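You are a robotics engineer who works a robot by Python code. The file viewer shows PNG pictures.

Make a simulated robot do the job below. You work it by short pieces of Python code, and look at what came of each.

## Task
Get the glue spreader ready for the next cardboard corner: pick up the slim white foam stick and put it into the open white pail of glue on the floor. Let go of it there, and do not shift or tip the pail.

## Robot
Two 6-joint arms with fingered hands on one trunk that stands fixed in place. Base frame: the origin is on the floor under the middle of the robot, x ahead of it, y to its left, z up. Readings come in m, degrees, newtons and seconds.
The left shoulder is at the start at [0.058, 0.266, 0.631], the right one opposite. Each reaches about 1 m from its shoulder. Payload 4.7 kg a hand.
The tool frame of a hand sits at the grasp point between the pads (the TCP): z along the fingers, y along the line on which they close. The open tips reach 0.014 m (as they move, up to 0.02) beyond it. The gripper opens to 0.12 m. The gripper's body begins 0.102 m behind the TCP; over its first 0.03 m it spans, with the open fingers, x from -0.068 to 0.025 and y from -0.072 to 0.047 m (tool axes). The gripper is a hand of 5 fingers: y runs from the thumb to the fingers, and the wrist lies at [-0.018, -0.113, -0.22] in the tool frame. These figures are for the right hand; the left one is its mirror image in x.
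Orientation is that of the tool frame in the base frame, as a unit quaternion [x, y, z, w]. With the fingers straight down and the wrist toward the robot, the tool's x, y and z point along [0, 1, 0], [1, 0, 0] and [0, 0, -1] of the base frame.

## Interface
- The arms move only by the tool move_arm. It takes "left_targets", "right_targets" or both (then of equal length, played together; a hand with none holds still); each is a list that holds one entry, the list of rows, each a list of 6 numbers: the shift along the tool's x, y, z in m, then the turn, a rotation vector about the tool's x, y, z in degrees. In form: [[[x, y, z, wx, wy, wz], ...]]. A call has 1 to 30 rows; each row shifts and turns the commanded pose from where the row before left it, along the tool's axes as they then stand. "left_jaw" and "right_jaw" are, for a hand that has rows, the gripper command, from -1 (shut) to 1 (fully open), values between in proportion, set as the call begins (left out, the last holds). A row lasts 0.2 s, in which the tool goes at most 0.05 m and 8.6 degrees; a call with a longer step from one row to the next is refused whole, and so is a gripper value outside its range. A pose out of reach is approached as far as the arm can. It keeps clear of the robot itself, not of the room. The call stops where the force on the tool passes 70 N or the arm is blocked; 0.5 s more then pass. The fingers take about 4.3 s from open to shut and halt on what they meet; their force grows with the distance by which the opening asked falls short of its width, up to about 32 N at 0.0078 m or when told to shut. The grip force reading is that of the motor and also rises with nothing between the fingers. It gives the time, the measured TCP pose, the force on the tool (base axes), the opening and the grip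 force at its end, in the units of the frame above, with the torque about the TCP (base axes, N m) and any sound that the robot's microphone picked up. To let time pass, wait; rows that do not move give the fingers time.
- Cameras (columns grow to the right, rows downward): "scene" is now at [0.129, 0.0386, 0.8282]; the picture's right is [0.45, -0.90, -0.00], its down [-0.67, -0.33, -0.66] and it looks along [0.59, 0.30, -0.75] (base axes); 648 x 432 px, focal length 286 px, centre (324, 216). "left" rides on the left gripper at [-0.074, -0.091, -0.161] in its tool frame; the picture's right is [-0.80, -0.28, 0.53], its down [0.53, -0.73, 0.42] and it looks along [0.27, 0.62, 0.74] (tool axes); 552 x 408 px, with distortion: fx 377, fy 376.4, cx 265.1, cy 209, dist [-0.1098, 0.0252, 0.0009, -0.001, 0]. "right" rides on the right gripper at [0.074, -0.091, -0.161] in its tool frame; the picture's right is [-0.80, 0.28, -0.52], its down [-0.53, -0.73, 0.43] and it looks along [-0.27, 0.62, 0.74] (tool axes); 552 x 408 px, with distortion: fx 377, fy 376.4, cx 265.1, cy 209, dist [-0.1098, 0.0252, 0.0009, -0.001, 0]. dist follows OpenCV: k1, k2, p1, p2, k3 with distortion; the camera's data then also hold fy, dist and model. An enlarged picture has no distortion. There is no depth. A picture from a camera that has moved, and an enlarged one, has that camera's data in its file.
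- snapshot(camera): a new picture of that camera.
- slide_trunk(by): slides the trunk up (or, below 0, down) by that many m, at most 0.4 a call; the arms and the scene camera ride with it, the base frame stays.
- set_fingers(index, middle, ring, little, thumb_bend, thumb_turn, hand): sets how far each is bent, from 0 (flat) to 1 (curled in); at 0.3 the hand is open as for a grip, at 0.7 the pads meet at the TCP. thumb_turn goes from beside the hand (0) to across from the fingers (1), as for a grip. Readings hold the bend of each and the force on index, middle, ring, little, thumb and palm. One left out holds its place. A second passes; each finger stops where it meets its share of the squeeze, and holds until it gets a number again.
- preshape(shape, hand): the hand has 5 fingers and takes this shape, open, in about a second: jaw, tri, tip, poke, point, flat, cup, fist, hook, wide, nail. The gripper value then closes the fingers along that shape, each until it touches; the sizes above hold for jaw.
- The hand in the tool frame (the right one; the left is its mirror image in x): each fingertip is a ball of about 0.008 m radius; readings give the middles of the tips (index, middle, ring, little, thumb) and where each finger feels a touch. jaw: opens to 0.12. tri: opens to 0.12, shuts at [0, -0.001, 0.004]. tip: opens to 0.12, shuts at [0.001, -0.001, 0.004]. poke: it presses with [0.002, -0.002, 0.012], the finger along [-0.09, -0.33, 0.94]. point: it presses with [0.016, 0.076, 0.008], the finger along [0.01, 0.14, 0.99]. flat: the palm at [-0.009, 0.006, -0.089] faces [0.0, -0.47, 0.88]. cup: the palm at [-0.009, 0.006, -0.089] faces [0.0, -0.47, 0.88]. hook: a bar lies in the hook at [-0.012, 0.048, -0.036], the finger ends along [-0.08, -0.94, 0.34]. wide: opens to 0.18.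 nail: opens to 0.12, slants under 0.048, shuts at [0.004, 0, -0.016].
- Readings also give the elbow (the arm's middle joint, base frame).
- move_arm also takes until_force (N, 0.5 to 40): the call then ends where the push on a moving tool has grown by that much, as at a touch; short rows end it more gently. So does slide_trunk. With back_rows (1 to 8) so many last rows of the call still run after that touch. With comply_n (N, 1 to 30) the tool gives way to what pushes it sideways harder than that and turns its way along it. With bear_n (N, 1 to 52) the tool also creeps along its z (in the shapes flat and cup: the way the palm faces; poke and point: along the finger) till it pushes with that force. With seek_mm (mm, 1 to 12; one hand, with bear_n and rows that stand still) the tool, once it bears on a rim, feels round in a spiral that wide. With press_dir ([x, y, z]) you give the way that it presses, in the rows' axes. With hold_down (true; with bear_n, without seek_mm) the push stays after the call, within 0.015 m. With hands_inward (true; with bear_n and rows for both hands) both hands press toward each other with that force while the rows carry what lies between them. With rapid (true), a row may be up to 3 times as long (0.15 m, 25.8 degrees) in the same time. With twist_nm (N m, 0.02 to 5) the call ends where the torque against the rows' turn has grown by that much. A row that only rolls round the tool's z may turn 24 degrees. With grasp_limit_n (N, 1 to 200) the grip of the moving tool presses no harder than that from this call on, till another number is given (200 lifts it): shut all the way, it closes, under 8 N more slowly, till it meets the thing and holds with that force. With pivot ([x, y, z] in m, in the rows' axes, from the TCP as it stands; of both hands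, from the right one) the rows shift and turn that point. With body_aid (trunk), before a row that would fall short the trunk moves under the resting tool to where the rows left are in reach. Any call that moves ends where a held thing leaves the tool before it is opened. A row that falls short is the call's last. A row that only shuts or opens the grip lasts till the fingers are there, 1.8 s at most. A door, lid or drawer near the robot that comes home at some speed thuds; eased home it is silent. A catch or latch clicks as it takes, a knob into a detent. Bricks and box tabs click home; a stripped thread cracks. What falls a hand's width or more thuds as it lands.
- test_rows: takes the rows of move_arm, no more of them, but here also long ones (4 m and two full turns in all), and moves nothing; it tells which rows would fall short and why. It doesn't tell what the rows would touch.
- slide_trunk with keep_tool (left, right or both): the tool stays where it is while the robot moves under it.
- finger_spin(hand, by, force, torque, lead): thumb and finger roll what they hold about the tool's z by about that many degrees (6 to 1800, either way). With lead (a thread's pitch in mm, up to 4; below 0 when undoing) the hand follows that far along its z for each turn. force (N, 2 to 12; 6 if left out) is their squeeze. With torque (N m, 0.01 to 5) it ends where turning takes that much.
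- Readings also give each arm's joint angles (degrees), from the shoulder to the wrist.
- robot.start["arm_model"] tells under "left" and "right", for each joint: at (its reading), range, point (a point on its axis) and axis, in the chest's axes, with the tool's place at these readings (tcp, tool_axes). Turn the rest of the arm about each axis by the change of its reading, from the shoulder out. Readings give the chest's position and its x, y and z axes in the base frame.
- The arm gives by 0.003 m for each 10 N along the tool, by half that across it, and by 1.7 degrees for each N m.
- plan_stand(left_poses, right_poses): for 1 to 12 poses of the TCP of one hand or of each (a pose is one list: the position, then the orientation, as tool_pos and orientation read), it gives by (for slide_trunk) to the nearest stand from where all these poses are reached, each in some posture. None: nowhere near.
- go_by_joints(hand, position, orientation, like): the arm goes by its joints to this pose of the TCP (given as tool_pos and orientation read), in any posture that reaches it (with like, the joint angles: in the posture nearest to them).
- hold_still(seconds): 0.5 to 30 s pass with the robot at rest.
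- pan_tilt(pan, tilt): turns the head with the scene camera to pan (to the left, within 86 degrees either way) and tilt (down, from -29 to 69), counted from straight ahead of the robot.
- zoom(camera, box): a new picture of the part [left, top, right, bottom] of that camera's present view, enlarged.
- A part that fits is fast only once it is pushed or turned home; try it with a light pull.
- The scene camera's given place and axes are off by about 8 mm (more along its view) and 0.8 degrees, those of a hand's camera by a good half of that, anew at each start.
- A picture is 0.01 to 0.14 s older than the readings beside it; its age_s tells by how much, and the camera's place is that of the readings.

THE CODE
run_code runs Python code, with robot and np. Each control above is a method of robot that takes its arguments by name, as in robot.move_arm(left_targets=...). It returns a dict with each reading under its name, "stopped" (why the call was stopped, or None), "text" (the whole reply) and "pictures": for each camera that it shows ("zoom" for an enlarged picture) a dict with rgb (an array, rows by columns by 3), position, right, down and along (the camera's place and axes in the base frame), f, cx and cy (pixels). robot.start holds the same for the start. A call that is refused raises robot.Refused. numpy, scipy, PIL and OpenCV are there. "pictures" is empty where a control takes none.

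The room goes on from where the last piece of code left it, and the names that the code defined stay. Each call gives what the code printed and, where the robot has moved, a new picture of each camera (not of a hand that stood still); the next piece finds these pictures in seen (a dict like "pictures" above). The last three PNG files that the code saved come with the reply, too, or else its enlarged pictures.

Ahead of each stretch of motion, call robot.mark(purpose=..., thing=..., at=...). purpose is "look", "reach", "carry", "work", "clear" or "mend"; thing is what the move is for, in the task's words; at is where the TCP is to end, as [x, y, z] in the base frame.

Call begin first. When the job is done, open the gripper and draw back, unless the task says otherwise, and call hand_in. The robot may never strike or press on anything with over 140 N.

Request:
begin()

```text
The code runs in /workdir/runs/start0.
t: 0.0
left_tool_pos: [0.4301, 0.5674, 0.3002]
left_orientation: [0.708, 0.706, -0.001, 0.0]
left_force: [-0.2, 0.7, 0.5]
left_moment: [-0.04, 0.06, 0.0]
left_opening: 0.1197
left_grasp_force: 0.0
left_shape: jaw
left_bend: [0.3, 0.3, 0.3, 0.3, 0.3, 0.97]
left_finger forces: [0.0, 0.1, 0.1, 0.0, 0.0, 0.1]
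left_fingertips: [[-0.0066, 0.0677, 0.0037], [0.0127, 0.0674, 0.0051], [0.0332, 0.069, 0.0003], [0.0509, 0.0662, -0.0214], [-0.0001, -0.0686, 0.0029]]
left_joint angles: [-31.5, 99.9, 0.0, 123.3, 46.8, -29.8, 55.2]
left_elbow: [0.058, 0.6876, 0.6977]
right_tool_pos: [0.6863, -0.4947, 0.3151]
right_orientation: [0.707, 0.707, -0.001, 0.0]
right_force: [0.0, 0.7, 0.0]
right_moment: [-0.03, 0.02, 0.0]
right_opening: 0.1199
right_grasp_force: 0.1
right_shape: jaw
right_bend: [0.3, 0.3, 0.3, 0.3, 0.3, 0.97]
right_finger forces: [0.0, 0.1, 0.0, 0.0, 0.1, 0.0]
right_fingertips: [[0.0068, 0.0679, 0.004], [-0.0123, 0.0685, 0.0049], [-0.0329, 0.0688, -0.0004], [-0.0517, 0.0676, -0.0218], [0.0001, -0.0685, 0.0034]]
right_joint angles: [27.8, 46.5, 0.0, 95.8, 42.6, -84.0, 12.0]
right_elbow: [0.2842, -0.5611, 0.391]
trunk travel left (down, up): [-0.104, 0.836]
chest position: [0.0022, 0.0003, 0.6274]
chest axes: [[1.0, 0.0, -0.0029], [0.0, 1.0, -0.0005], [0.0029, 0.0005, 1.0]]
head pan, tilt: [26.5, 48.2]
at 0 s; pictures: scene, right, left
```

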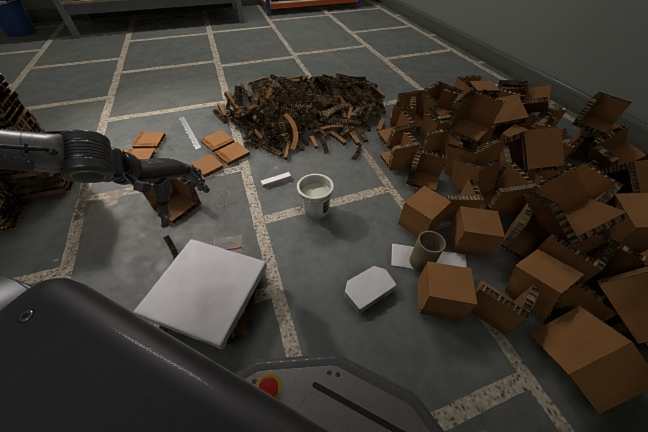

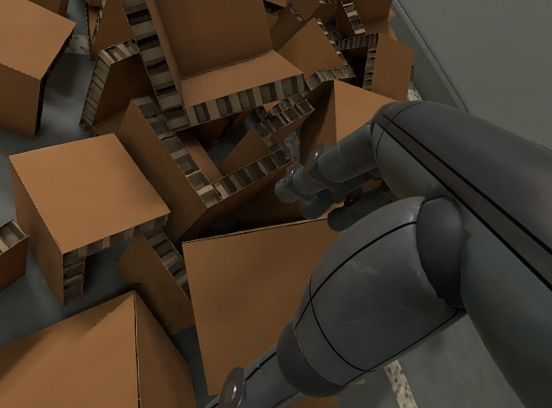

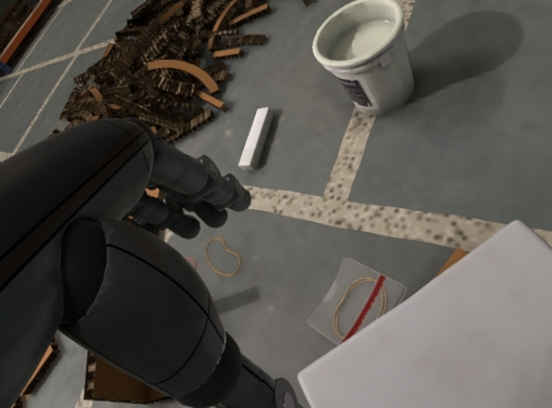

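```python
from PIL import Image
S=robot.start
print(S.keys())
for k,v in S['pictures'].items():
    print(k,{a:b for a,b in v.items() if a!='rgb'})
print(S['arm_model'])
z1=robot.zoom(camera='scene',box=[250,155,358,227])
z2=robot.zoom(camera='left',box=[200,95,308,175])
z3=robot.zoom(camera='left',box=[280,0,450,126])
for i,z in enumerate([z1,z2,z3]):
    p=z['pictures']['zoom']; print({a:b for a,b in p.items() if a!='rgb'}, p['rgb'].shape)
    Image.fromarray(p['rgb']).save(f'z{i}.png')
```

```text
dict_keys(['stopped', 'text', 't', 'left_tool_pos', 'left_orientation', 'left_force', 'left_moment', 'left_opening', 'left_grasp_force', 'left_shape', 'left_bend', 'left_finger forces', 'left_fingertips', 'left_joint angles', 'left_elbow', 'right_tool_pos', 'right_orientation', 'right_force', 'right_moment', 'right_opening', 'right_grasp_force', 'right_shape', 'right_bend', 'right_finger forces', 'right_fingertips', 'right_joint angles', 'right_elbow', 'trunk travel left (down, up)', 'chest position', 'chest axes', 'head pan, tilt', 'pictures', 'arm_model'])
scene {'position': array([0.129 , 0.0386, 0.8282]), 'right': array([ 4.457e-01, -8.952e-01, -8.000e-04]), 'down': array([-0.6693, -0.3326, -0.6644]), 'along': array([ 0.5945,  0.2967, -0.7474]), 'f': 285.8, 'cx': 324.0, 'cy': 216.0, 'age_s': 0.111}
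right {'position': array([ 0.5947, -0.4202,  0.4758]), 'right': array([ 0.2797, -0.8039,  0.525 ]), 'down': array([-0.7335, -0.5316, -0.4234]), 'along': array([ 0.6194, -0.2666, -0.7384]), 'f': 377.0, 'cx': 265.1, 'cy': 209.0, 'fy': 376.4, 'dist': array([-0.1098,  0.0252,  0.0009, -0.001 ,  0.    ]), 'model': 'radial', 'age_s': 0.115}
left {'position': array([0.3385, 0.4926, 0.4612]), 'right': array([-0.2812, -0.8038, -0.5242]), 'down': array([-0.7329,  0.5324, -0.4235]), 'along': array([ 0.6196,  0.2651, -0.7388]), 'f': 377.0, 'cx': 265.1, 'cy': 209.0, 'fy': 376.4, 'dist': array([-0.1098,  0.0252,  0.0009, -0.001 ,  0.    ]), 'model': 'radial', 'age_s': 0.128}
{'left': {'at': [-31.45, 99.89, 0.0, 123.33, 46.8, -29.83, 55.2], 'range': [[-66.0, 170.0], [-23.0, 147.0], [0.0, 0.0], [2.0, 144.0], [-164.0, 164.0], [-115.0, 115.0], [-172.0, 172.0]], 'point': [[0.0682, 0.1909, 0.0006], [0.0565, 0.2655, 0.0038], [0.048, 0.391, 0.0281], [0.0557, 0.6888, 0.0688], [0.1474, 0.6753, 0.011], [0.3138, 0.5846, -0.104], [0.3471, 0.5846, -0.1478]], 'axis': [[0.0009, -0.9552, -0.296], [0.8545, 0.1545, -0.4959], [0.0, 0.0, 0.0], [-0.5151, 0.1291, -0.8473], [-0.7507, 0.4091, 0.5187], [-0.6541, -0.5701, -0.4971], [-0.6053, 0.0005, 0.796]], 'slides': [False, False, False, False, False, False, False], 'tcp': [0.4282, 0.5667, -0.3238], 'tool_axes': [[0.0009, 1.0, 0.0001], [1.0, -0.0009, 0.0043], [0.0043, 0.0001, -1.0]]}, 'right': {'at': [27.77, 46.48, 0.0, 95.8, 42.57, -83.97, 12.02], 'range': [[-66.0, 170.0], [-23.0, 147.0], [0.0, 0.0], [2.0, 144.0], [-164.0, 164.0], [-115.0, 115.0], [-172.0, 172.0]], 'point': [[0.0682, -0.1916, 0.0004], [0.0786, -0.2664, 0.0029], [0.1309, -0.3554, -0.0729], [0.2814, -0.5588, -0.2353], [0.3849, -0.5591, -0.2002], [0.5706, -0.5132, -0.0882], [0.6039, -0.5132, -0.1319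]], 'axis': [[-0.0009, -0.9555, 0.295], [-0.8835, -0.1375, -0.4477], [0.0, 0.0, 0.0], [-0.2299, -0.7056, 0.6703], [0.8378, 0.207, 0.5053], [0.1657, -0.9781, 0.126], [0.6055, 0.0, -0.7959]], 'slides': [False, False, False, False, False, False, False], 'tcp': [0.685, -0.4953, -0.3079], 'tool_axes': [[0.0, 1.0, 0.0], [1.0, 0.0, 0.0046], [0.0046, 0.0, -1.0]]}}
{'position': array([0.129 , 0.0386, 0.8282]), 'right': array([ 4.457e-01, -8.952e-01, -8.000e-04]), 'down': array([-0.6693, -0.3326, -0.6644]), 'along': array([ 0.5945,  0.2967, -0.7474]), 'f': 1714.7, 'cx': 444.0, 'cy': 366.0, 'age_s': 0.111} (432, 648, 3)
{'position': array([0.3385, 0.4926, 0.4612]), 'right': array([-0.2812, -0.8038, -0.5242]), 'down': array([-0.7329,  0.5324, -0.4235]), 'along': array([ 0.6196,  0.2651, -0.7388]), 'f': 1894.9, 'cx': 332.3, 'cy': 582.0, 'age_s': 0.128} (411, 552, 3)
{'position': array([0.3385, 0.4926, 0.4612]), 'right': array([-0.2812, -0.8038, -0.5242]), 'down': array([-0.7329,  0.5324, -0.4235]), 'along': array([ 0.6196,  0.2651, -0.7388]), 'f': 1110.6, 'cx': -36.5, 'cy': 657.2, 'age_s': 0.128} (411, 552, 3)
at 0 s; pictures: z0.png, z1.png, z2.png
```

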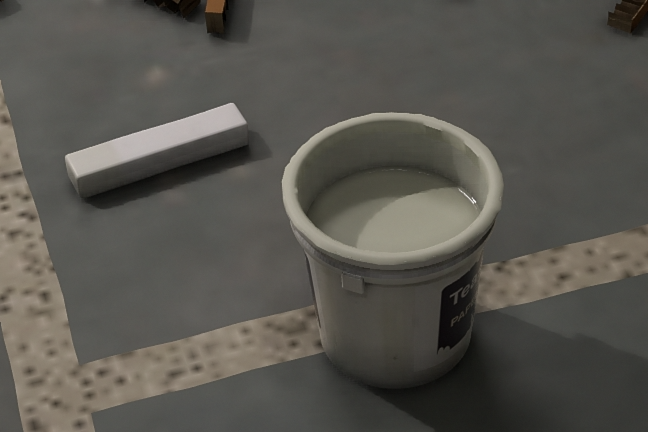

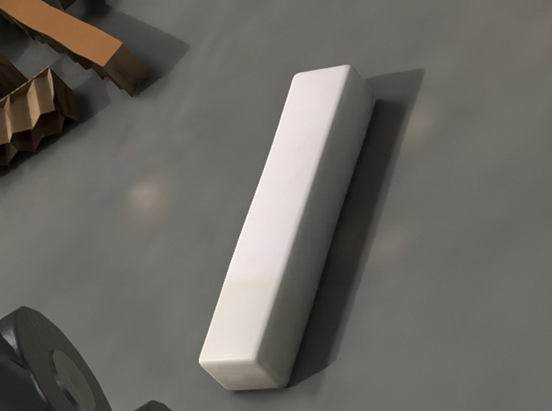

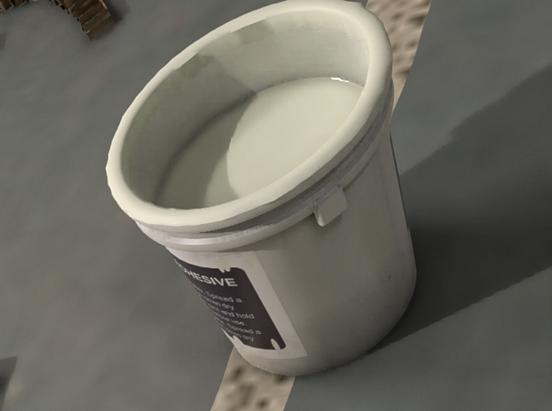

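```python
from scipy.spatial.transform import Rotation as R
from scipy.optimize import least_squares
np.set_printoptions(precision=4,suppress=True)
Z=[z['pictures']['zoom'] for z in (z1,z2,z3)]
def ray(c,u,v):
    d=np.array(c['along'])+np.array(c['right'])*(u-c['cx'])/c['f']+np.array(c['down'])*(v-c['cy'])/c.get('fy',c['f'])
    return np.array(c['position']),d/np.linalg.norm(d)
def onz(c,u,v,z):
    p,d=ray(c,u,v); return p+d*(z-p[2])/d[2]
def tri(obs):
    A=np.zeros((3,3));b=np.zeros(3);rs=[]
    for c,u,v in obs:
        p,d=ray(c,u,v);M=np.eye(3)-np.outer(d,d);A+=M;b+=M@p;rs.append((p,M))
    x=np.linalg.solve(A,b)
    return x,[np.linalg.norm(M@(x-p)) for p,M in rs]
def proj(c,X):
    X=np.atleast_2d(X)-c['position']
    z=X@c['along']
    return np.c_[c['cx']+c['f']*(X@c['right'])/z,c['cy']+c.get('fy',c['f'])*(X@c['down'])/z]
# top corners
cs=[((66,155),(199,361)),((76,177),(258,360)),((234,102),(294,74)),((247,123),(350,65))]
for a,b in cs:
    print(tri([(Z[0],*a),(Z[1],*b)]), onz(Z[0],*a,0.02), onz(Z[1],*b,0.02))
print('bottom',tri([(Z[0],81,198),(Z[1],286,388)]),tri([(Z[0],248,144),(Z[1],375,97)]))
print(onz(Z[0],81,198,0),onz(Z[1],286,388,0),onz(Z[0],248,144,0),onz(Z[1],375,97,0))
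# rim outer
r0=[(282,188),(293,158),(330,126),(390,112),(440,119),(480,145),(503,185),(493,218),(450,251),(390,265),(330,253),(295,222)]
r2=[(106,168),(120,122),(160,70),(220,24),(280,1),(350,2),(385,28),(391,70),(365,125),(300,188),(230,224),(170,230),(125,213)]
for h in [0.10,0.11,0.12,0.13,0.14,0.15]:
    out=[]
    for c,r in((Z[0],r0),(Z[2],r2)):
        P=np.array([onz(c,*p,h) for p in r])[:,:2]
        s=least_squares(lambda q:np.linalg.norm(P-q[:2],axis=1)-q[2],[*P.mean(0),0.06])
        out.append((s.x,np.std(s.fun).round(4)))
    print(h,out)
```

```text
(array([0.7976, 0.6575, 0.0533]), [np.float64(0.004248811592950731), np.float64(0.004248811592950572)]) [0.8317 0.6883 0.02  ] [0.8286 0.6681 0.02  ]
(array([0.7806, 0.6377, 0.0546]), [np.float64(0.004601062610046324), np.float64(0.004601062610046402)]) [0.8156 0.6687 0.02  ] [0.8113 0.6472 0.02  ]
(array([0.9027, 0.5892, 0.0452]), [np.float64(0.005231390825544091), np.float64(0.005231390825544249)]) [0.9346 0.6119 0.02  ] [0.9284 0.5921 0.02  ]
(array([0.8871, 0.5694, 0.0454]), [np.float64(0.005149073485562995), np.float64(0.00514907348556306)]) [0.9186 0.5913 0.02  ] [0.9123 0.5715 0.02  ]
bottom (array([0.7819, 0.6385, 0.035 ]), [np.float64(0.0039925553329140055), np.float64(0.003992555332913944)]) (array([0.8852, 0.5694, 0.0284]), [np.float64(0.004660761919299664), np.float64(0.004660761919299709)])
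[0.8159 0.6685 0.    ] [ 0.8124  0.6481 -0.    ] [0.9183 0.5923 0.    ] [0.9136 0.5721 0.    ]
0.1 [(array([0.8296, 0.4244, 0.0694]), np.float64(0.0011)), (array([0.8359, 0.3855, 0.0727]), np.float64(0.001))]
0.11 [(array([0.82  , 0.4191, 0.0685]), np.float64(0.0011)), (array([0.8221, 0.3885, 0.0707]), np.float64(0.001))]
0.12 [(array([0.8104, 0.4138, 0.0675]), np.float64(0.0011)), (array([0.8084, 0.3914, 0.0687]), np.float64(0.0009))]
0.13 [(array([0.8008, 0.4085, 0.0666]), np.float64(0.001)), (array([0.7946, 0.3944, 0.0666]), np.float64(0.0009))]
0.14 [(array([0.7911, 0.4032, 0.0656]), np.float64(0.001)), (array([0.7808, 0.3974, 0.0646]), np.float64(0.0009))]
0.15 [(array([0.7815, 0.3979, 0.0647]), np.float64(0.001)), (array([0.767 , 0.4003, 0.0626]), np.float64(0.0008))]
at 0 s; pictures: none, as the robot has not moved
```

```python
AM=S['arm_model']['left']
def fk(q,chest=None,axes=None,full=False):
    chest=np.array(S['chest position'] if chest is None else chest)
    C=np.array(S['chest axes'] if axes is None else axes).T
    Rm=np.eye(3);t=np.zeros(3);pts=[]
    for i in range(7):
        ax=np.array(AM['axis'][i]);p=np.array(AM['point'][i])
        pts.append(chest+C@(Rm@p+t))
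        if np.linalg.norm(ax)<.5: continue
        Ri=R.from_rotvec(ax/np.linalg.norm(ax)*np.radians(q[i]-AM['at'][i])).as_matrix()
        t=Rm@(p-Ri@p)+t;Rm=Rm@Ri
    P=chest+C@(Rm@np.array(AM['tcp'])+t);O=C@Rm@np.array(AM['tool_axes']).T
    return (P,O,np.array(pts)) if full else (P,O)
print(fk(S['left_joint angles'],full=True))
R0=np.array([[0,1,0],[1,0,0],[0,0,-1.]]).T
def ori(yaw,pitch=0,roll=0):
    # yaw about base z; pitch about tool x (fingers swing forward), roll about tool y
    return R.from_euler('z',yaw,degrees=True).as_matrix()@R0@R.from_euler('x',-pitch,degrees=True).as_matrix()@R.from_euler('y',roll,degrees=True).as_matrix()
def pose(p,O): return [float(x) for x in p]+[float(x) for x in R.from_matrix(O).as_quat()]
c=np.array([0.870,0.621,0.012]);u=np.array([0.797,-0.604,0])
for s in (-0.045,0,0.04):
  for pitch in (0,15,30):
    for roll in (0,-20,-40):
        O=ori(53,pitch,roll);p=c+s*u
        w=p+O@np.array([0.018,-0.113,-0.22])
        r=robot.plan_stand(left_poses=[pose(p,O)])
        print(s,pitch,roll,np.linalg.norm(w-[0.058,0.266,0.527]).round(3),r['text'][:150])
```

```text
(array([0.4293, 0.5671, 0.3018]), array([[ 0.0005,  1.    ,  0.0009],
       [ 1.    , -0.0005, -0.0003],
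       [-0.0003,  0.0009, -1.    ]]), array([[0.0704, 0.1912, 0.6277],
       [0.0587, 0.2658, 0.6309],
       [0.0503, 0.3913, 0.6552],
       [0.0581, 0.6891, 0.6958],
       [0.1496, 0.6757, 0.6376],
       [0.3156, 0.5851, 0.522 ],
       [0.3487, 0.5851, 0.4781]]))
-0.045 0 0 0.812 by: None
-0.045 0 -20 0.789 by: None
-0.045 0 -40 0.786 by: None
-0.045 15 0 0.785 by: None
-0.045 15 -20 0.765 by: None
-0.045 15 -40 0.773 by: None
-0.045 30 0 0.776 by: None
-0.045 30 -20 0.759 by: None
-0.045 30 -40 0.775 by: None
0 0 0 0.834 by: None
0 0 -20 0.807 by: None
0 0 -40 0.801 by: None
0 15 0 0.807 by: None
0 15 -20 0.783 by: None
0 15 -40 0.787 by: None
0 30 0 0.798 by: None
0 30 -20 0.778 by: None
0 30 -40 0.789 by: None
0.04 0 0 0.854 by: None
0.04 0 -20 0.824 by: None
0.04 0 -40 0.815 by: None
0.04 15 0 0.828 by: None
0.04 15 -20 0.802 by: None
0.04 15 -40 0.802 by: None
0.04 30 0 0.82 by: None
0.04 30 -20 0.796 by: None
0.04 30 -40 0.804 by: None
at 0 s; pictures: scene
```

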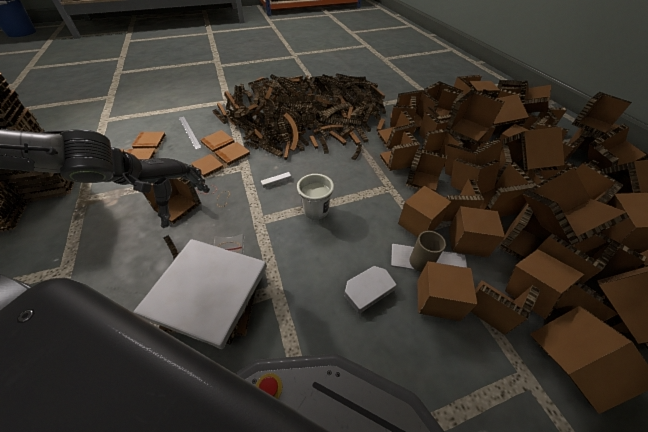

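```python
zs=[robot.zoom(camera='scene',box=[130,130,346,274]),robot.zoom(camera='left',box=[130,40,450,277]),robot.zoom(camera='scene',box=[130,150,250,230])]
ZZ=[z['pictures']['zoom'] for z in zs]
for i,p in enumerate(ZZ):
    print({a:b for a,b in p.items() if a!='rgb'}, p['rgb'].shape)
    im=np.clip((p['rgb']/255.)**0.7*255,0,255).astype(np.uint8)
    Image.fromarray(im).resize((p['rgb'].shape[1]*2,p['rgb'].shape[0]*2),Image.LANCZOS).save(f'z{i}.png')
# reach limit
sh=np.array([0.070,0.26,0.545])
for pitch,roll in((25,-20),(15,-20),(0,0),(15,20)):
    O=ori(53,pitch,roll)
    for back in np.arange(0,0.2,0.005):
        p=c-back*np.array([0.91,0.41,0])
        r=robot.plan_stand(left_poses=[pose(p,O)])
        if r.get('by') is not None:
            w=p+O@np.array([0.018,-0.113,-0.22])
            print(pitch,roll,back,p,np.linalg.norm(w-sh),r['text']);break
for e in (2,10,20,25,30,35,40,50):
    P,O,pts=fk([50,30,0,e,0,0,0],full=True);print(e,np.linalg.norm(pts[5]-pts[1]),np.linalg.norm(pts[5]-sh-[0,0,.104]))
```

```text
{'position': array([0.129 , 0.0386, 0.8282]), 'right': array([ 0.4457, -0.8952, -0.0008]), 'down': array([-0.6693, -0.3326, -0.6644]), 'along': array([ 0.5945,  0.2967, -0.7474]), 'f': 857.3, 'cx': 582.0, 'cy': 258.0, 'age_s': 0.111} (432, 648, 3)
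{'position': array([0.3385, 0.4926, 0.4612]), 'right': array([-0.2812, -0.8038, -0.5242]), 'down': array([-0.7329,  0.5324, -0.4235]), 'along': array([ 0.6196,  0.2651, -0.7388]), 'f': 621.6, 'cx': 230.7, 'cy': 294.4, 'age_s': 0.128} (411, 552, 3)
{'position': array([0.129 , 0.0386, 0.8282]), 'right': array([ 0.4457, -0.8952, -0.0008]), 'down': array([-0.6693, -0.3326, -0.6644]), 'along': array([ 0.5945,  0.2967, -0.7474]), 'f': 1543.2, 'cx': 1047.6, 'cy': 356.4, 'age_s': 0.111} (432, 648, 3)
25 -20 0.075 [0.8017 0.5903 0.012 ] 0.7159273805437751 by: -0.1
15 -20 0.08 [0.7972 0.5882 0.012 ] 0.7146450788633218 by: -0.1
0 0 0.13 [0.7517 0.5677 0.012 ] 0.7136299520126623 by: -0.1
15 20 0.155 [0.7289 0.5575 0.012 ] 0.7158537072285038 by: -0.1
2 0.7540705770138783 0.7761789019329252
10 0.7558843911930179 0.7779445462205237
20 0.7530656049226777 0.7749555046652828
25 0.7495425464080057 0.7713019606777424
30 0.7446188642625704 0.7662180683181927
35 0.738304454179124 0.759714264698019
40 0.7306120276482012 0.7518039319682525
50 0.7111579956238885 0.7318319120450344
at 0 s; pictures: scene, z0.png, z1.png, z2.png
```

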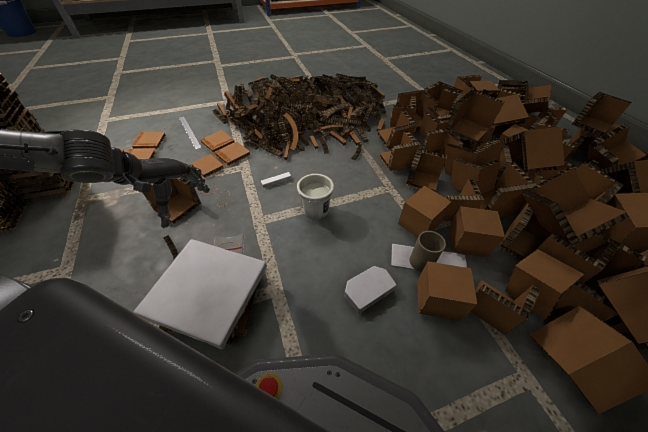

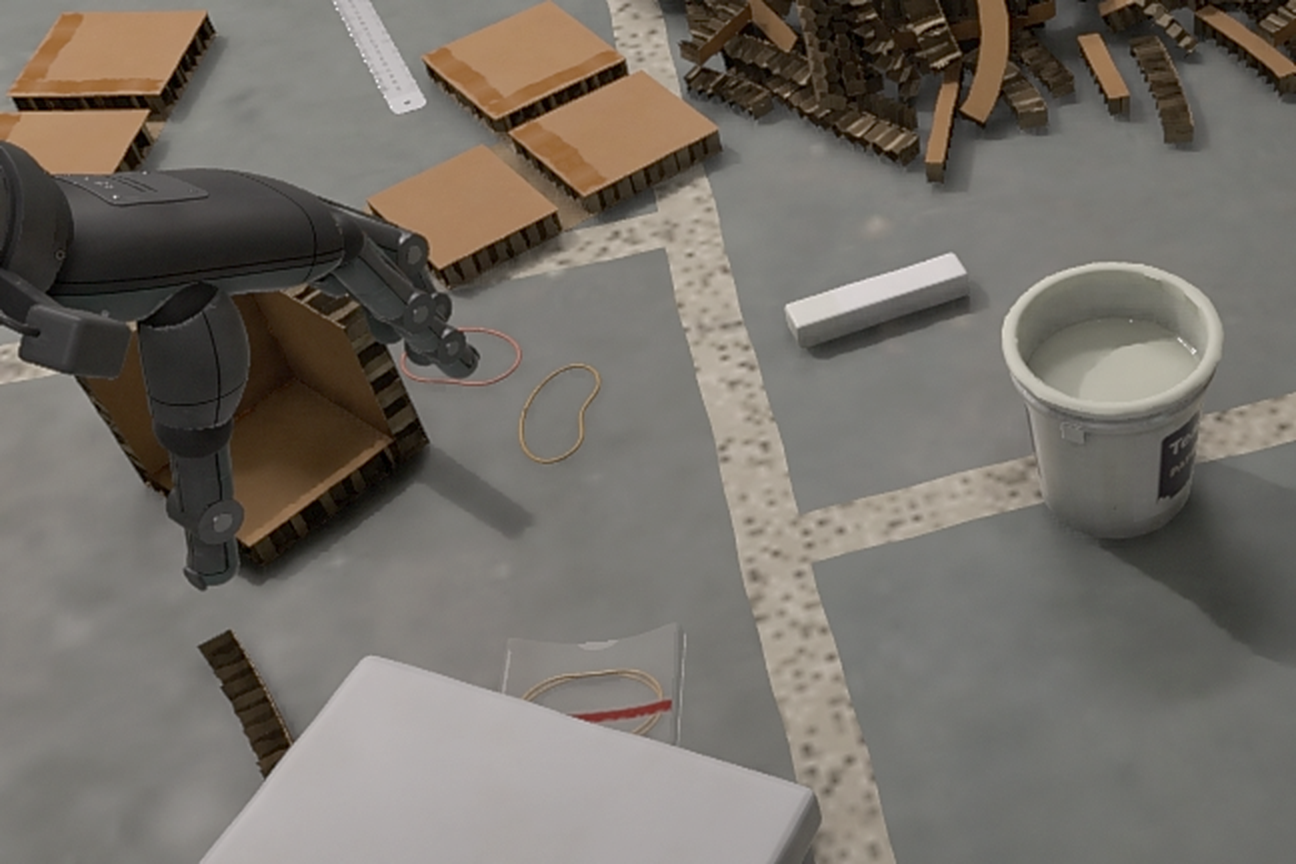

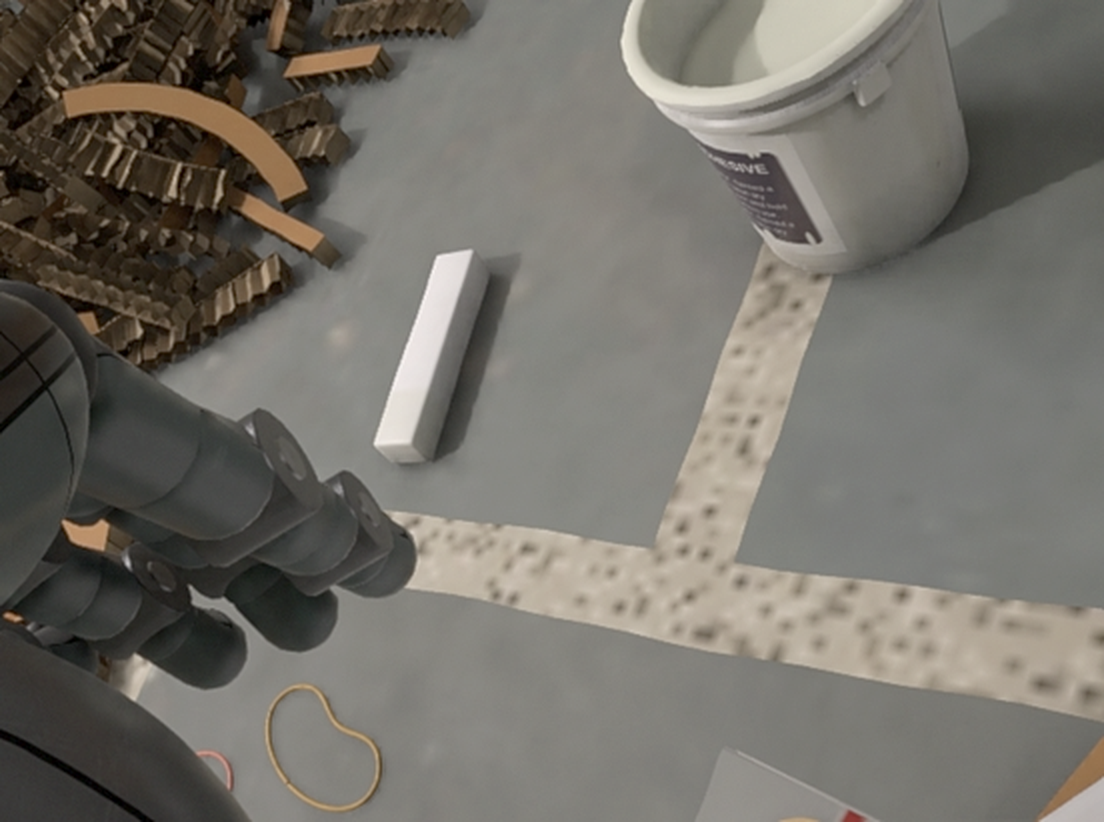

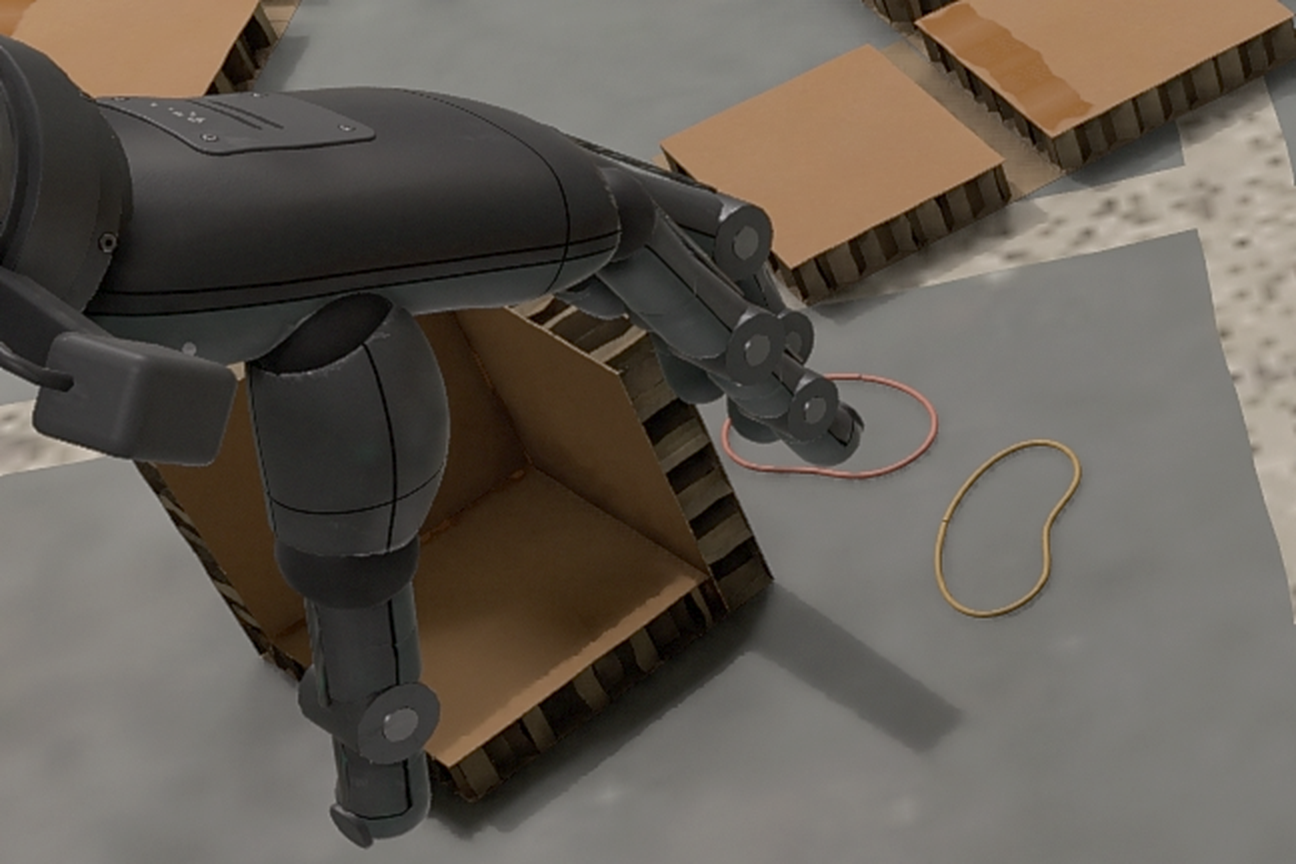

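```python
def cur(r): return np.array(r['left_tool_pos']),R.from_quat(r['left_orientation']).as_matrix()
def rows_from(P0,O0,poses):
    rows=[]
    for P,O in poses:
        rows.append([float(x) for x in np.r_[O0.T@(P-P0),R.from_matrix(O0.T@O).as_rotvec(degrees=True)]])
        P0,O0=P,O
    return rows
P0,O0=cur(S)
up=np.array([0,0,0.104])
for pitch,roll in((25,-20),(15,0)):
    O=ori(53,pitch,roll)
    for back in (0,0.02,0.04,0.06,0.08):
        p=c-back*np.array([0.91,0.41,0])
        r=robot.test_rows(left_targets=[rows_from(P0,O0,[(p+up,O)])])
        w=p+O@np.array([0.018,-0.113,-0.22])
        print(pitch,roll,back,np.linalg.norm(w-sh).round(4),r['text'])
print(r.keys())
```

```text
25 -20 0 0.7792 every row is in reach
left fingertips at the last pose, as now bent (base frame): [[0.913, 0.667, 0.146], [0.9, 0.68, 0.139], [0.884, 0.694, 0.137], [0.86, 0.702, 0.149], [0.833, 0.572, 0.086]]
25 -20 0.02 0.7621 every row is in reach
left fingertips at the last pose, as now bent (base frame): [[0.894, 0.658, 0.146], [0.882, 0.672, 0.139], [0.866, 0.686, 0.137], [0.842, 0.694, 0.149], [0.815, 0.564, 0.086]]
25 -20 0.04 0.7452 every row is in reach
left fingertips at the last pose, as now bent (base frame): [[0.876, 0.65, 0.145], [0.863, 0.664, 0.138], [0.848, 0.678, 0.137], [0.824, 0.686, 0.149], [0.797, 0.556, 0.086]]
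25 -20 0.06 0.7284 every row is in reach
left fingertips at the last pose, as now bent (base frame): [[0.858, 0.642, 0.146], [0.845, 0.656, 0.138], [0.83, 0.669, 0.137], [0.806, 0.678, 0.149], [0.778, 0.547, 0.086]]
25 -20 0.08 0.7118 every row is in reach
left fingertips at the last pose, as now bent (base frame): [[0.84, 0.634, 0.145], [0.827, 0.647, 0.138], [0.812, 0.661, 0.137], [0.787, 0.669, 0.149], [0.76, 0.539, 0.086]]
15 0 0 0.806 left hand would fall short: row 1 (row 1: the arm is stretched; short by 0.025 m and 3.0 degrees; the last pose is in reach with the trunk moved by -0.1 m; with body_aid the robot looks for a place from which the rows are in reach)
left fingertips at the last pose, as now bent (base frame): [[0.915, 0.671, 0.132], [0.899, 0.683, 0.131], [0.882, 0.695, 0.136], [0.863, 0.699, 0.157], [0.829, 0.569, 0.097]]
15 0 0.02 0.7882 left hand would fall short: row 1 (row 1: the arm is stretched; short by 0.008 m and 1.0 degrees; the last pose is in reach with the trunk moved by -0.05 m; with body_aid the robot looks for a place from which the rows are in reach)
left fingertips at the last pose, as now bent (base frame): [[0.896, 0.663, 0.132], [0.88, 0.675, 0.131], [0.864, 0.687, 0.136], [0.845, 0.691, 0.157], [0.811, 0.561, 0.097]]
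15 0 0.04 0.7704 every row is in reach
left fingertips at the last pose, as now bent (base frame): [[0.878, 0.654, 0.132], [0.862, 0.667, 0.131], [0.846, 0.678, 0.136], [0.827, 0.683, 0.157], [0.793, 0.552, 0.097]]
15 0 0.06 0.7527 every row is in reach
left fingertips at the last pose, as now bent (base frame): [[0.86, 0.646, 0.132], [0.844, 0.658, 0.131], [0.828, 0.67, 0.136], [0.809, 0.675, 0.157], [0.775, 0.544, 0.097]]
15 0 0.08 0.7352 every row is in reach
left fingertips at the last pose, as now bent (base frame): [[0.842, 0.638, 0.132], [0.826, 0.65, 0.131], [0.81, 0.662, 0.136], [0.791, 0.666, 0.156], [0.757, 0.536, 0.097]]
dict_keys(['stopped', 'text', 'every row is in reach', 'left fingertips at the last pose, as now bent (base frame)', 'pictures'])
at 0 s; pictures: scene
```

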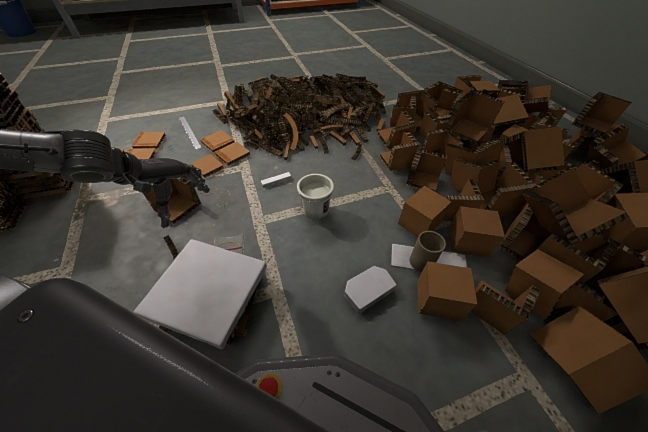

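```python
def corr(c,e):
    # e: shift (cam axes) and rotvec (cam axes)
    M=np.array([c['right'],c['down'],c['along']]).T
    M2=M@R.from_rotvec(e[3:]).as_matrix()
    d=dict(c);d['position']=c['position']+M@e[:3];d['right'],d['down'],d['along']=M2.T
    return d
floor=[((799,515),(655,547)),((812,562),(736,563)),((876,226),(340,335)),((510,639),(724,749))]
def stickpts(x):
    cx,cy,a,L,W,H=x;uu=np.array([np.cos(a),np.sin(a),0]);vv=np.array([-np.sin(a),np.cos(a),0]);cc=np.array([cx,cy,0])
    return {(i,j,k):cc+i*L/2*uu+j*W/2*vv+np.array([0,0,k*H]) for i in(-1,1) for j in(-1,1) for k in(0,1)}
sobs=[('s',Z[0],(-1,1,1),(65,154)),('s',Z[0],(-1,-1,1),(76,178)),('s',Z[0],(1,1,1),(235,101)),('s',Z[0],(1,-1,1),(248,123)),('s',Z[0],(-1,-1,0),(81,199)),('s',Z[0],(1,-1,0),(249,145)),
      ('l',Z[1],(-1,1,1),(197,362)),('l',Z[1],(-1,-1,1),(257,361)),('l',Z[1],(1,1,1),(294,73)),('l',Z[1],(1,-1,1),(351,63)),('l',Z[1],(-1,-1,0),(287,389)),('l',Z[1],(1,-1,0),(376,96)),('l',Z[1],(-1,1,0),(226,391))]
fobs=[]
for i,(a,b) in enumerate(floor):
    fobs+= [('s',ZZ[0],i,np.array(a)/2),('l',ZZ[1],i,np.array(b)/2)]
g0=[(308,210),(325,188),(355,172),(395,167),(435,174),(465,192),(480,212)]
g2=[(157,202),(170,165),(205,125),(250,95),(300,78),(340,78),(362,87)]
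b0=[(330,362),(355,381),(392,389),(430,381),(460,360)]
b2=[(255,368),(290,376),(330,367),(375,342),(408,305)]
cobs=[('s',Z[0],0,r0),('l',Z[2],0,r2),('s',Z[0],1,g0),('l',Z[2],1,g2),('s',Z[0],2,b0),('l',Z[2],2,b2)]
def res(x):
    E={'s':x[:6],'l':x[6:12]};sp=stickpts(x[12:18]);pc=x[18:20];circ=[x[20:22],x[22:24],(0.003,x[24])];F=x[25:].reshape(-1,2)
    out=[x[:3]/[.005,.005,.008],x[3:6]/np.radians(.5),x[6:9]/[.003,.003,.004],x[9:12]/np.radians(.3)]
    for k,cam,key,uv in sobs: out.append((proj(corr(cam,E[k]),sp[key])[0]-uv)/cam['f']/0.0012)
    for k,cam,i,uv in fobs: out.append((proj(corr(cam,E[k]),[*F[i],0])[0]-uv)/cam['f']/0.002)
    for k,cam,i,pts in cobs:
        P=np.array([onz(corr(cam,E[k]),*p,circ[i][0]) for p in pts])[:,:2]
        out.append((np.linalg.norm(P-pc,axis=1)-circ[i][1])/0.002)
    return np.concatenate(out)
x0=np.r_[np.zeros(12),0.87,0.62,-0.65,0.126,0.026,0.021,0.802,0.396,0.125,0.067,0.08,0.055,0.05,np.array([onz(ZZ[1],b[0]/2,b[1]/2,0)[:2] for a,b in floor]).ravel()]
def solve(x0):
    s=least_squares(res,x0,x_scale=0.01);sd=np.sqrt(np.diag(np.linalg.inv(s.jac.T@s.jac)))
    x=s.x
    print('cost',2*s.cost,len(s.fun));print('cam',x[:12]);print('stick',x[12:18],np.degrees(x[14]),sd[12:18]);print('pail',x[18:25],sd[18:25]);return x
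X=solve(x0)
import cv2
def und(c,u,v):
    K=np.array([[c['f'],0,c['cx']],[0,c['fy'],c['cy']],[0,0,1]])
    return cv2.undistortPoints(np.array([[[u,v]]],float),K,np.array(c['dist']),P=K)[0,0]
cs_=corr(S['pictures']['scene'],X[:6]);cl_=corr(S['pictures']['left'],X[6:12])
print('board',tri([(cs_,191,239),(cl_,*und(cl_,298,375))]),tri([(cs_,266,262),(cl_,*und(cl_,517,220))]))
```

```text
cost 1518.9040740165233 103
cam [ 0.0164  0.0194  0.0489  0.0214  0.0052 -0.0335 -0.0086  0.0006 -0.0115
  0.0078  0.0132  0.0055]
stick [ 0.8796  0.6157 -0.6497  0.1291  0.0279  0.0185] -37.22436872355551 [0.0059 0.0045 0.0081 0.0012 0.0008 0.0007]
pail [0.7999 0.3867 0.1336 0.0661 0.1012 0.0535 0.0456] [0.0051 0.0039 0.0017 0.0007 0.0023 0.0015 0.0014]
board (array([0.4722, 0.694 , 0.0068]), [np.float64(0.011652431960822484), np.float64(0.011652431960822428)]) (array([0.4872, 0.3854, 0.068 ]), [np.float64(0.010792581367092048), np.float64(0.010792581367092172)])
at 0 s; pictures: none, as the robot has not moved
```

```python
for a,b in floor: print(onz(ZZ[0],a[0]/2,a[1]/2,0),onz(ZZ[1],b[0]/2,b[1]/2,0))
r=res(X);print(r[:12].round(1));print(r[12:38].round(1));print(r[38:54].round(1));print(r[54:].round(1))
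```

```text
[0.6835 0.5792 0.    ] [0.682  0.5624 0.    ]
[0.6541 0.5491 0.    ] [0.6508 0.5343 0.    ]
[0.9545 0.6952 0.    ] [0.9497 0.6728 0.    ]
[0.5213 0.6787 0.    ] [0.5761 0.5762 0.    ]
[ 3.3  3.9  6.1  2.5  0.6 -3.8 -2.9  0.2 -2.9  1.5  2.5  1. ]
[-3.8 -2.5 -3.3 -2.2  0.7  0.3  1.2  0.9 -4.  -2.3  1.4  0.3  1.5  0.2
  1.8 -1.3 -0.8  1.2  0.1  0.9  0.7 -2.1 -0.3 -0.4  1.1 -1.4]
[-5.3 -0.1  0.9 -3.  -6.7  0.8  0.8 -4.   0.5 -0.6  0.2  0.5 29.  -1.7
 -4.7 15.3]
[-2.  -2.4 -1.3 -0.3 -0.2 -1.8 -1.4 -1.6 -1.5 -0.2 -0.2 -2.   0.5  0.5
  0.9  1.9  1.6  0.8  0.9  1.   1.   1.6  2.2  1.3  0.7 -1.2 -0.7 -0.1
 -0.   0.2  0.   0.1  0.1 -0.1 -0.4 -0.1  0.4  0.8  1.  -2.4 -3.5 -3.6
 -3.  -0.3  2.5  2.8  2.3  2.4  2.9]
at 0 s; pictures: none, as the robot has not moved
```

```python
floor[3]=((682,624),(724,749))
fobs=[]
for i,(a,b) in enumerate(floor):
    fobs+= [('s',ZZ[0],i,np.array(a)/2),('l',ZZ[1],i,np.array(b)/2)]
X=solve(x0)
cs_=corr(S['pictures']['scene'],X[:6]);cl_=corr(S['pictures']['left'],X[6:12])
print('board',tri([(cs_,191,239),(cl_,*und(cl_,298,375))]),tri([(cs_,266,262),(cl_,*und(cl_,517,220))]))
cr_=S['pictures']['right']
lo=np.array([a for a,b in AM['range']]);hi=np.array([b for a,b in AM['range']]);idx=[0,1,3,4,5,6]
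CH=np.array(S['chest position'])-[0,0,0.104]
def ik(P,O,q0,chest=None):
    chest=CH if chest is None else chest
    def f(v):
        q=np.zeros(7);q[idx]=v;p,o=fk(q,chest)
        return np.r_[(p-P)*1000,R.from_matrix(o@O.T).as_rotvec()*300]
    l=lo[idx].copy();l[2]=10
    s=least_squares(f,np.clip(np.array(q0)[idx],l+.1,hi[idx]-.1),bounds=(l,hi[idx]))
    q=np.zeros(7);q[idx]=s.x
    return q,np.linalg.norm(s.fun)
c=np.r_[X[12:14],0];u=np.array([np.cos(X[14]),np.sin(X[14]),0]);v=np.array([-u[1],u[0],0])
for pitch,roll in ((8,-15),(12,-15),(12,-20),(15,-10),(15,-20),(20,-15)):
    Pg=c-0.036*u+[0,0,0.018];Og=ori(np.degrees(X[14])+90,pitch,roll)
    q,e=ik(Pg,Og,[50,40,0,50,30,-30,30]);print(pitch,roll,q.round(1),round(e,2),np.linalg.norm(Pg+Og@[0.018,-0.113,-0.22]-sh))
```

```text
cost 15.273797030467685 103
cam [-0.      0.0012  0.0024 -0.0065  0.0088  0.0014 -0.0004 -0.0004 -0.0008
 -0.0041 -0.     -0.0006]
stick [ 0.8684  0.6218 -0.6506  0.127   0.0269  0.0196] -37.27570342571941 [0.0059 0.0045 0.0082 0.0012 0.0008 0.0007]
pail [0.7949 0.3955 0.1288 0.0662 0.095  0.0545 0.051 ] [0.0051 0.0039 0.0019 0.0007 0.0025 0.0015 0.0017]
board (array([0.4379, 0.6604, 0.0853]), [np.float64(0.0008456401010620996), np.float64(0.00084564010106209)]) (array([0.4719, 0.3974, 0.0842]), [np.float64(0.0001440621107139307), np.float64(0.00014406211071408499)])
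8 -15 [ 50.3  32.8   0.   14.1   6.3 -27.   49.3] 0.0 0.7776591484730746
12 -15 [ 44.9  32.1   0.   24.8  -0.9 -29.6  56.5] 0.0 0.771794081352296
12 -20 [ 42.5  32.9   0.   27.3   5.8 -26.6  54.3] 0.0 0.7693704370872071
15 -10 [ 45.6  30.5   0.   24.5 -12.5 -31.9  62.9] 0.0 0.7721028886416519
15 -20 [ 40.6  32.3   0.   30.3  -0.4 -25.7  59.4] 0.0 0.7661296889559341
20 -15 [ 40.1  30.4   0.   32.1 -16.8 -28.   69.8] 0.0 0.764043090937482
at 0 s; pictures: none, as the robot has not moved
```

```python
Og=ori(np.degrees(X[14])+90,8,-17)
Pg=c-0.041*u-0.003*v+[0,0,0.022]
print('cam',Pg+Og@[-0.074,-0.091,-0.161],'wrist',Pg+Og@[0.018,-0.113,-0.22],np.linalg.norm(Pg+Og@[0.018,-0.113,-0.22]-sh))
robot.mark(purpose='reach',thing='slim white foam stick',at=[float(x) for x in Pg])
r=robot.slide_trunk(by=-0.103,keep_tool='right')
print(r['text'])
r=robot.preshape(shape='tri',hand='left')
print(r['text'])
```

```text
cam [0.7835 0.5387 0.1832] wrist [0.6841 0.5818 0.2094] 0.7702310503393432
t: 2.2
left_tool_pos: [0.4302, 0.5662, 0.1976]
left_orientation: [0.708, 0.706, -0.001, 0.0]
left_force: [-0.4, 0.7, 0.8]
left_moment: [0.01, 0.01, -0.01]
left_opening: 0.1197
left_grasp_force: 0.0
left_shape: jaw
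left_bend: [0.3, 0.3, 0.3, 0.3, 0.3, 0.97]
left_finger forces: [0.0, 0.1, 0.1, 0.0, 0.0, 0.0]
left_fingertips: [[-0.0066, 0.0677, 0.0037], [0.0127, 0.0674, 0.0051], [0.0332, 0.069, 0.0003], [0.0509, 0.0662, -0.0214], [-0.0001, -0.0686, 0.0029]]
left_joint angles: [-31.3, 100.1, 0.0, 123.3, 47.2, -29.8, 55.1]
left_elbow: [0.0603, 0.6859, 0.591]
right_tool_pos: [0.6864, -0.4947, 0.3156]
right_orientation: [0.707, 0.707, -0.001, 0.0]
right_force: [0.3, 1.2, -0.1]
right_moment: [-0.01, -0.03, 0.03]
right_opening: 0.1195
right_grasp_force: 0.0
right_shape: jaw
right_bend: [0.3, 0.3, 0.3, 0.3, 0.3, 0.97]
right_finger forces: [0.0, 0.0, 0.0, 0.0, 0.0, 0.0]
right_fingertips: [[0.0068, 0.0679, 0.004], [-0.0123, 0.0685, 0.0049], [-0.0329, 0.0688, -0.0004], [-0.0517, 0.0676, -0.0218], [0.0001, -0.0685, 0.0034]]
right_joint angles: [35.8, 52.5, 0.0, 98.0, 48.9, -92.8, 16.0]
right_elbow: [0.312, -0.5786, 0.3472]
trunk travel left (down, up): [-0.001, 0.939]
chest position: [0.0021, -0.0005, 0.5244]
chest axes: [[1.0, 0.0, -0.003], [0.0, 1.0, -0.0004], [0.003, 0.0004, 1.0]]
head pan, tilt: [26.5, 48.2]
t: 3.1
left_tool_pos: [0.4292, 0.5668, 0.197]
left_orientation: [0.707, 0.707, -0.001, 0.0]
left_force: [-0.4, 0.5, 1.3]
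left_moment: [0.01, 0.0, 0.0]
left_opening: 0.1185
left_grasp_force: 0.0
left_shape: tri
left_bend: [0.31, 0.3, 0.92, 0.93, 0.31, 0.97]
left_finger forces: [0.1, 0.1, 0.0, 0.0, 0.0, 0.1]
left_fingertips: [[-0.0099, 0.0676, 0.0038], [0.0099, 0.0674, 0.0048], [0.0302, -0.0085, -0.0586], [0.0429, -0.0107, -0.0664], [-0.0001, -0.069, 0.0025]]
left_joint angles: [-31.4, 99.9, 0.0, 123.3, 47.0, -29.8, 55.1]
left_elbow: [0.0574, 0.6884, 0.5914]
right_tool_pos: [0.6864, -0.4947, 0.315]
right_orientation: [0.707, 0.707, -0.001, 0.0]
right_force: [-0.1, 0.3, -1.0]
right_moment: [-0.01, 0.03, 0.0]
right_opening: 0.1195
right_grasp_force: 0.1
right_shape: jaw
right_bend: [0.3, 0.3, 0.3, 0.3, 0.3, 0.97]
right_finger forces: [0.0, 0.0, 0.1, 0.0, 0.0, 0.0]
right_fingertips: [[0.0068, 0.0679, 0.004], [-0.0123, 0.0685, 0.0049], [-0.0329, 0.0688, -0.0004], [-0.0517, 0.0676, -0.0218], [0.0001, -0.0685, 0.0034]]
right_joint angles: [35.8, 52.5, 0.0, 98.0, 48.9, -92.8, 15.9]
right_elbow: [0.312, -0.5786, 0.3472]
trunk travel left (down, up): [-0.001, 0.939]
chest position: [0.0021, -0.0005, 0.5244]
chest axes: [[1.0, 0.0, -0.003], [0.0, 1.0, -0.0004], [0.003, 0.0004, 1.0]]
head pan, tilt: [26.5, 48.2]
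at 3 s; pictures: scene, left
```

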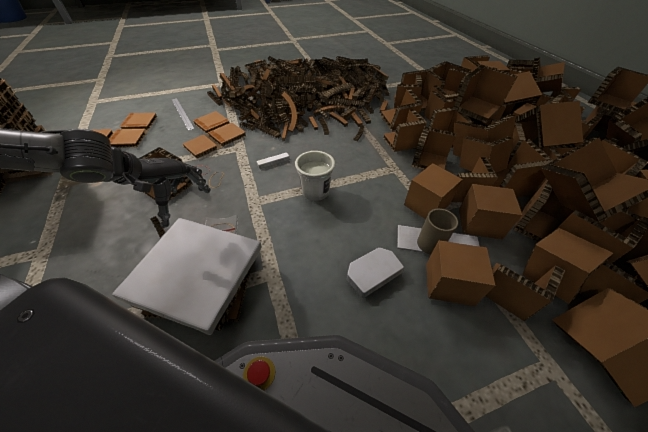

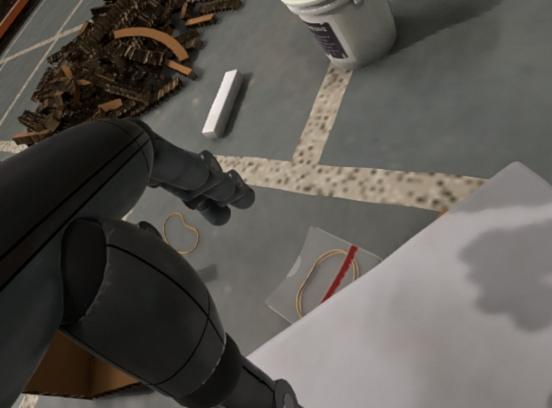

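```python
from scipy.spatial.transform import Slerp
from PIL import ImageDraw
last=r;CH=np.array(r['chest position'])
def overlay(p,k,name,x=None,extra=None,stick=True,sc=2):
    x=X if x is None else x
    cam=corr(p,x[:6] if k=='s' else x[6:12])
    im=Image.fromarray(np.clip((p['rgb']/255.)**0.75*255,0,255).astype(np.uint8)).resize((p['rgb'].shape[1]*sc,p['rgb'].shape[0]*sc),Image.LANCZOS);d=ImageDraw.Draw(im)
    pts=list(stickpts(x[12:18]).values()) if stick else []
    for h,rr in (x[20:22],x[22:24]):
        pts+=[[x[18]+rr*np.cos(a),x[19]+rr*np.sin(a),h] for a in np.arange(0,6.28,0.26)]
    for a,b in proj(cam,np.array(pts))*sc: d.ellipse([a-2,b-2,a+2,b+2],fill='red')
    if extra is not None:
        for a,b in proj(cam,np.array(extra))*sc: d.ellipse([a-2,b-2,a+2,b+2],fill='lime')
    im.save(name)
Y=[robot.zoom(camera='left',box=[170,60,278,145])['pictures']['zoom'],robot.zoom(camera='scene',box=[240,135,348,207])['pictures']['zoom']]
overlay(Y[0],'l','y0.png');overlay(Y[1],'s','y1.png')
def ease(n): 
    t=np.arange(1,n+1)/n;return 0.5-0.5*np.cos(np.pi*t)
def bez(pts,t):
    pts=[np.array(p,float) for p in pts]
    while len(pts)>1: pts=[(1-t)*a+t*b for a,b in zip(pts[:-1],pts[1:])]
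    return pts[0]
def sl(O0,O1,t): return O0@R.from_rotvec(R.from_matrix(O0.T@O1).as_rotvec()*t).as_matrix()
P0,O0=cur(last)
Ppre=Pg+[-0.008,-0.003,0.05]
path=[(bez([P0,[0.76,0.625,0.19],Ppre],t),sl(O0,Og,t)) for t in ease(16)]
rows=rows_from(P0,O0,path)
print(np.linalg.norm(np.array(rows)[:,:3],axis=1).max(),np.linalg.norm(np.array(rows)[:,3:],axis=1).max())
q=np.array(last['left_joint angles'])
for P,O in path:
    q,e=ik(P,O,q);print(P,q.round(0),round(e,1),'cam',P+O@[-0.074,-0.091,-0.161],'elbow',fk(q,CH,full=True)[2][3])
print(robot.test_rows(left_targets=[rows_from(P0,O0,path+[(Pg,Og)])])['text'])
```

```text
0.04619972211905059 5.327250868962648
[0.4355 0.5679 0.1969] [-28.  96.   0. 123.  51. -34.  49.] 0.0 cam [0.345  0.4937 0.358 ] elbow [0.0492 0.6917 0.5647]
[0.454  0.5712 0.1963] [-21.  89.   0. 121.  55. -41.  42.] 0.0 cam [0.3641 0.4956 0.3572] elbow [0.0455 0.6934 0.5178]
[0.4831 0.5763 0.195 ] [-13.  82.   0. 117.  56. -49.  37.] 0.0 cam [0.3944 0.4986 0.3556] elbow [0.0557 0.6892 0.4619]
[0.5204 0.5829 0.1926] [ -5.  74.   0. 113.  55. -57.  34.] 0.0 cam [0.4335 0.5025 0.3527] elbow [0.0807 0.6777 0.4077]
[0.5631 0.5906 0.1884] [  3.  67.   0. 107.  52. -63.  32.] 0.0 cam [0.4785 0.5069 0.3481] elbow [0.1162 0.6595 0.362 ]
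[0.6082 0.5987 0.1821] [  9.  61.   0. 101.  47. -66.  31.] 0.0 cam [0.5265 0.5115 0.3415] elbow [0.1563 0.6369 0.3275]
[0.6526 0.6068 0.1734] [ 15.  56.   0.  93.  42. -67.  31.] 0.0 cam [0.5744 0.516  0.3325] elbow [0.1963 0.6121 0.3041]
[0.6938 0.6145 0.1623] [ 21.  51.   0.  86.  36. -66.  32.] 0.0 cam [0.6195 0.5203 0.3213] elbow [0.2332 0.5874 0.29  ]
[0.73   0.6214 0.149 ] [ 25.  47.   0.  78.  31. -64.  34.] 0.0 cam [0.6599 0.5241 0.3081] elbow [0.2654 0.5643 0.2826]
[0.76   0.6272 0.1343] [ 29.  44.   0.  71.  26. -60.  37.] 0.0 cam [0.6943 0.5274 0.2936] elbow [0.2925 0.5435 0.28  ]
[0.7836 0.6319 0.119 ] [ 32.  41.   0.  64.  22. -57.  40.] 0.0 cam [0.7219 0.5301 0.2787] elbow [0.3147 0.5255 0.2802]
[0.801  0.6356 0.1042] [ 34.  39.   0.  58.  18. -53.  43.] 0.0 cam [0.7431 0.5322 0.2643] elbow [0.3325 0.5106 0.2821]
[0.813  0.6382 0.0911] [ 36.  38.   0.  52.  15. -50.  47.] 0.0 cam [0.7582 0.5338 0.2517] elbow [0.3461 0.4988 0.2846]
[0.8206 0.6399 0.0808] [ 38.  37.   0.  48.  12. -48.  50.] 0.0 cam [0.7681 0.5349 0.2417] elbow [0.3559 0.4902 0.2871]
[0.8247 0.6409 0.0743] [ 39.  36.   0.  46.  11. -46.  51.] 0.0 cam [0.7737 0.5355 0.2354] elbow [0.3618 0.4849 0.289 ]
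[0.826  0.6412 0.072 ] [ 39.  36.   0.  45.  10. -46.  52.] 0.0 cam [0.7755 0.5357 0.2332] elbow [0.3638 0.4832 0.2897]
every row is in reach
left fingertips at the last pose, as now bent (base frame): [[0.883, 0.691, 0.033], [0.869, 0.703, 0.026], [0.788, 0.66, 0.07], [0.775, 0.667, 0.074], [0.793, 0.59, 0.013]]
at 3 s; pictures: scene, y0.png, y1.png
```

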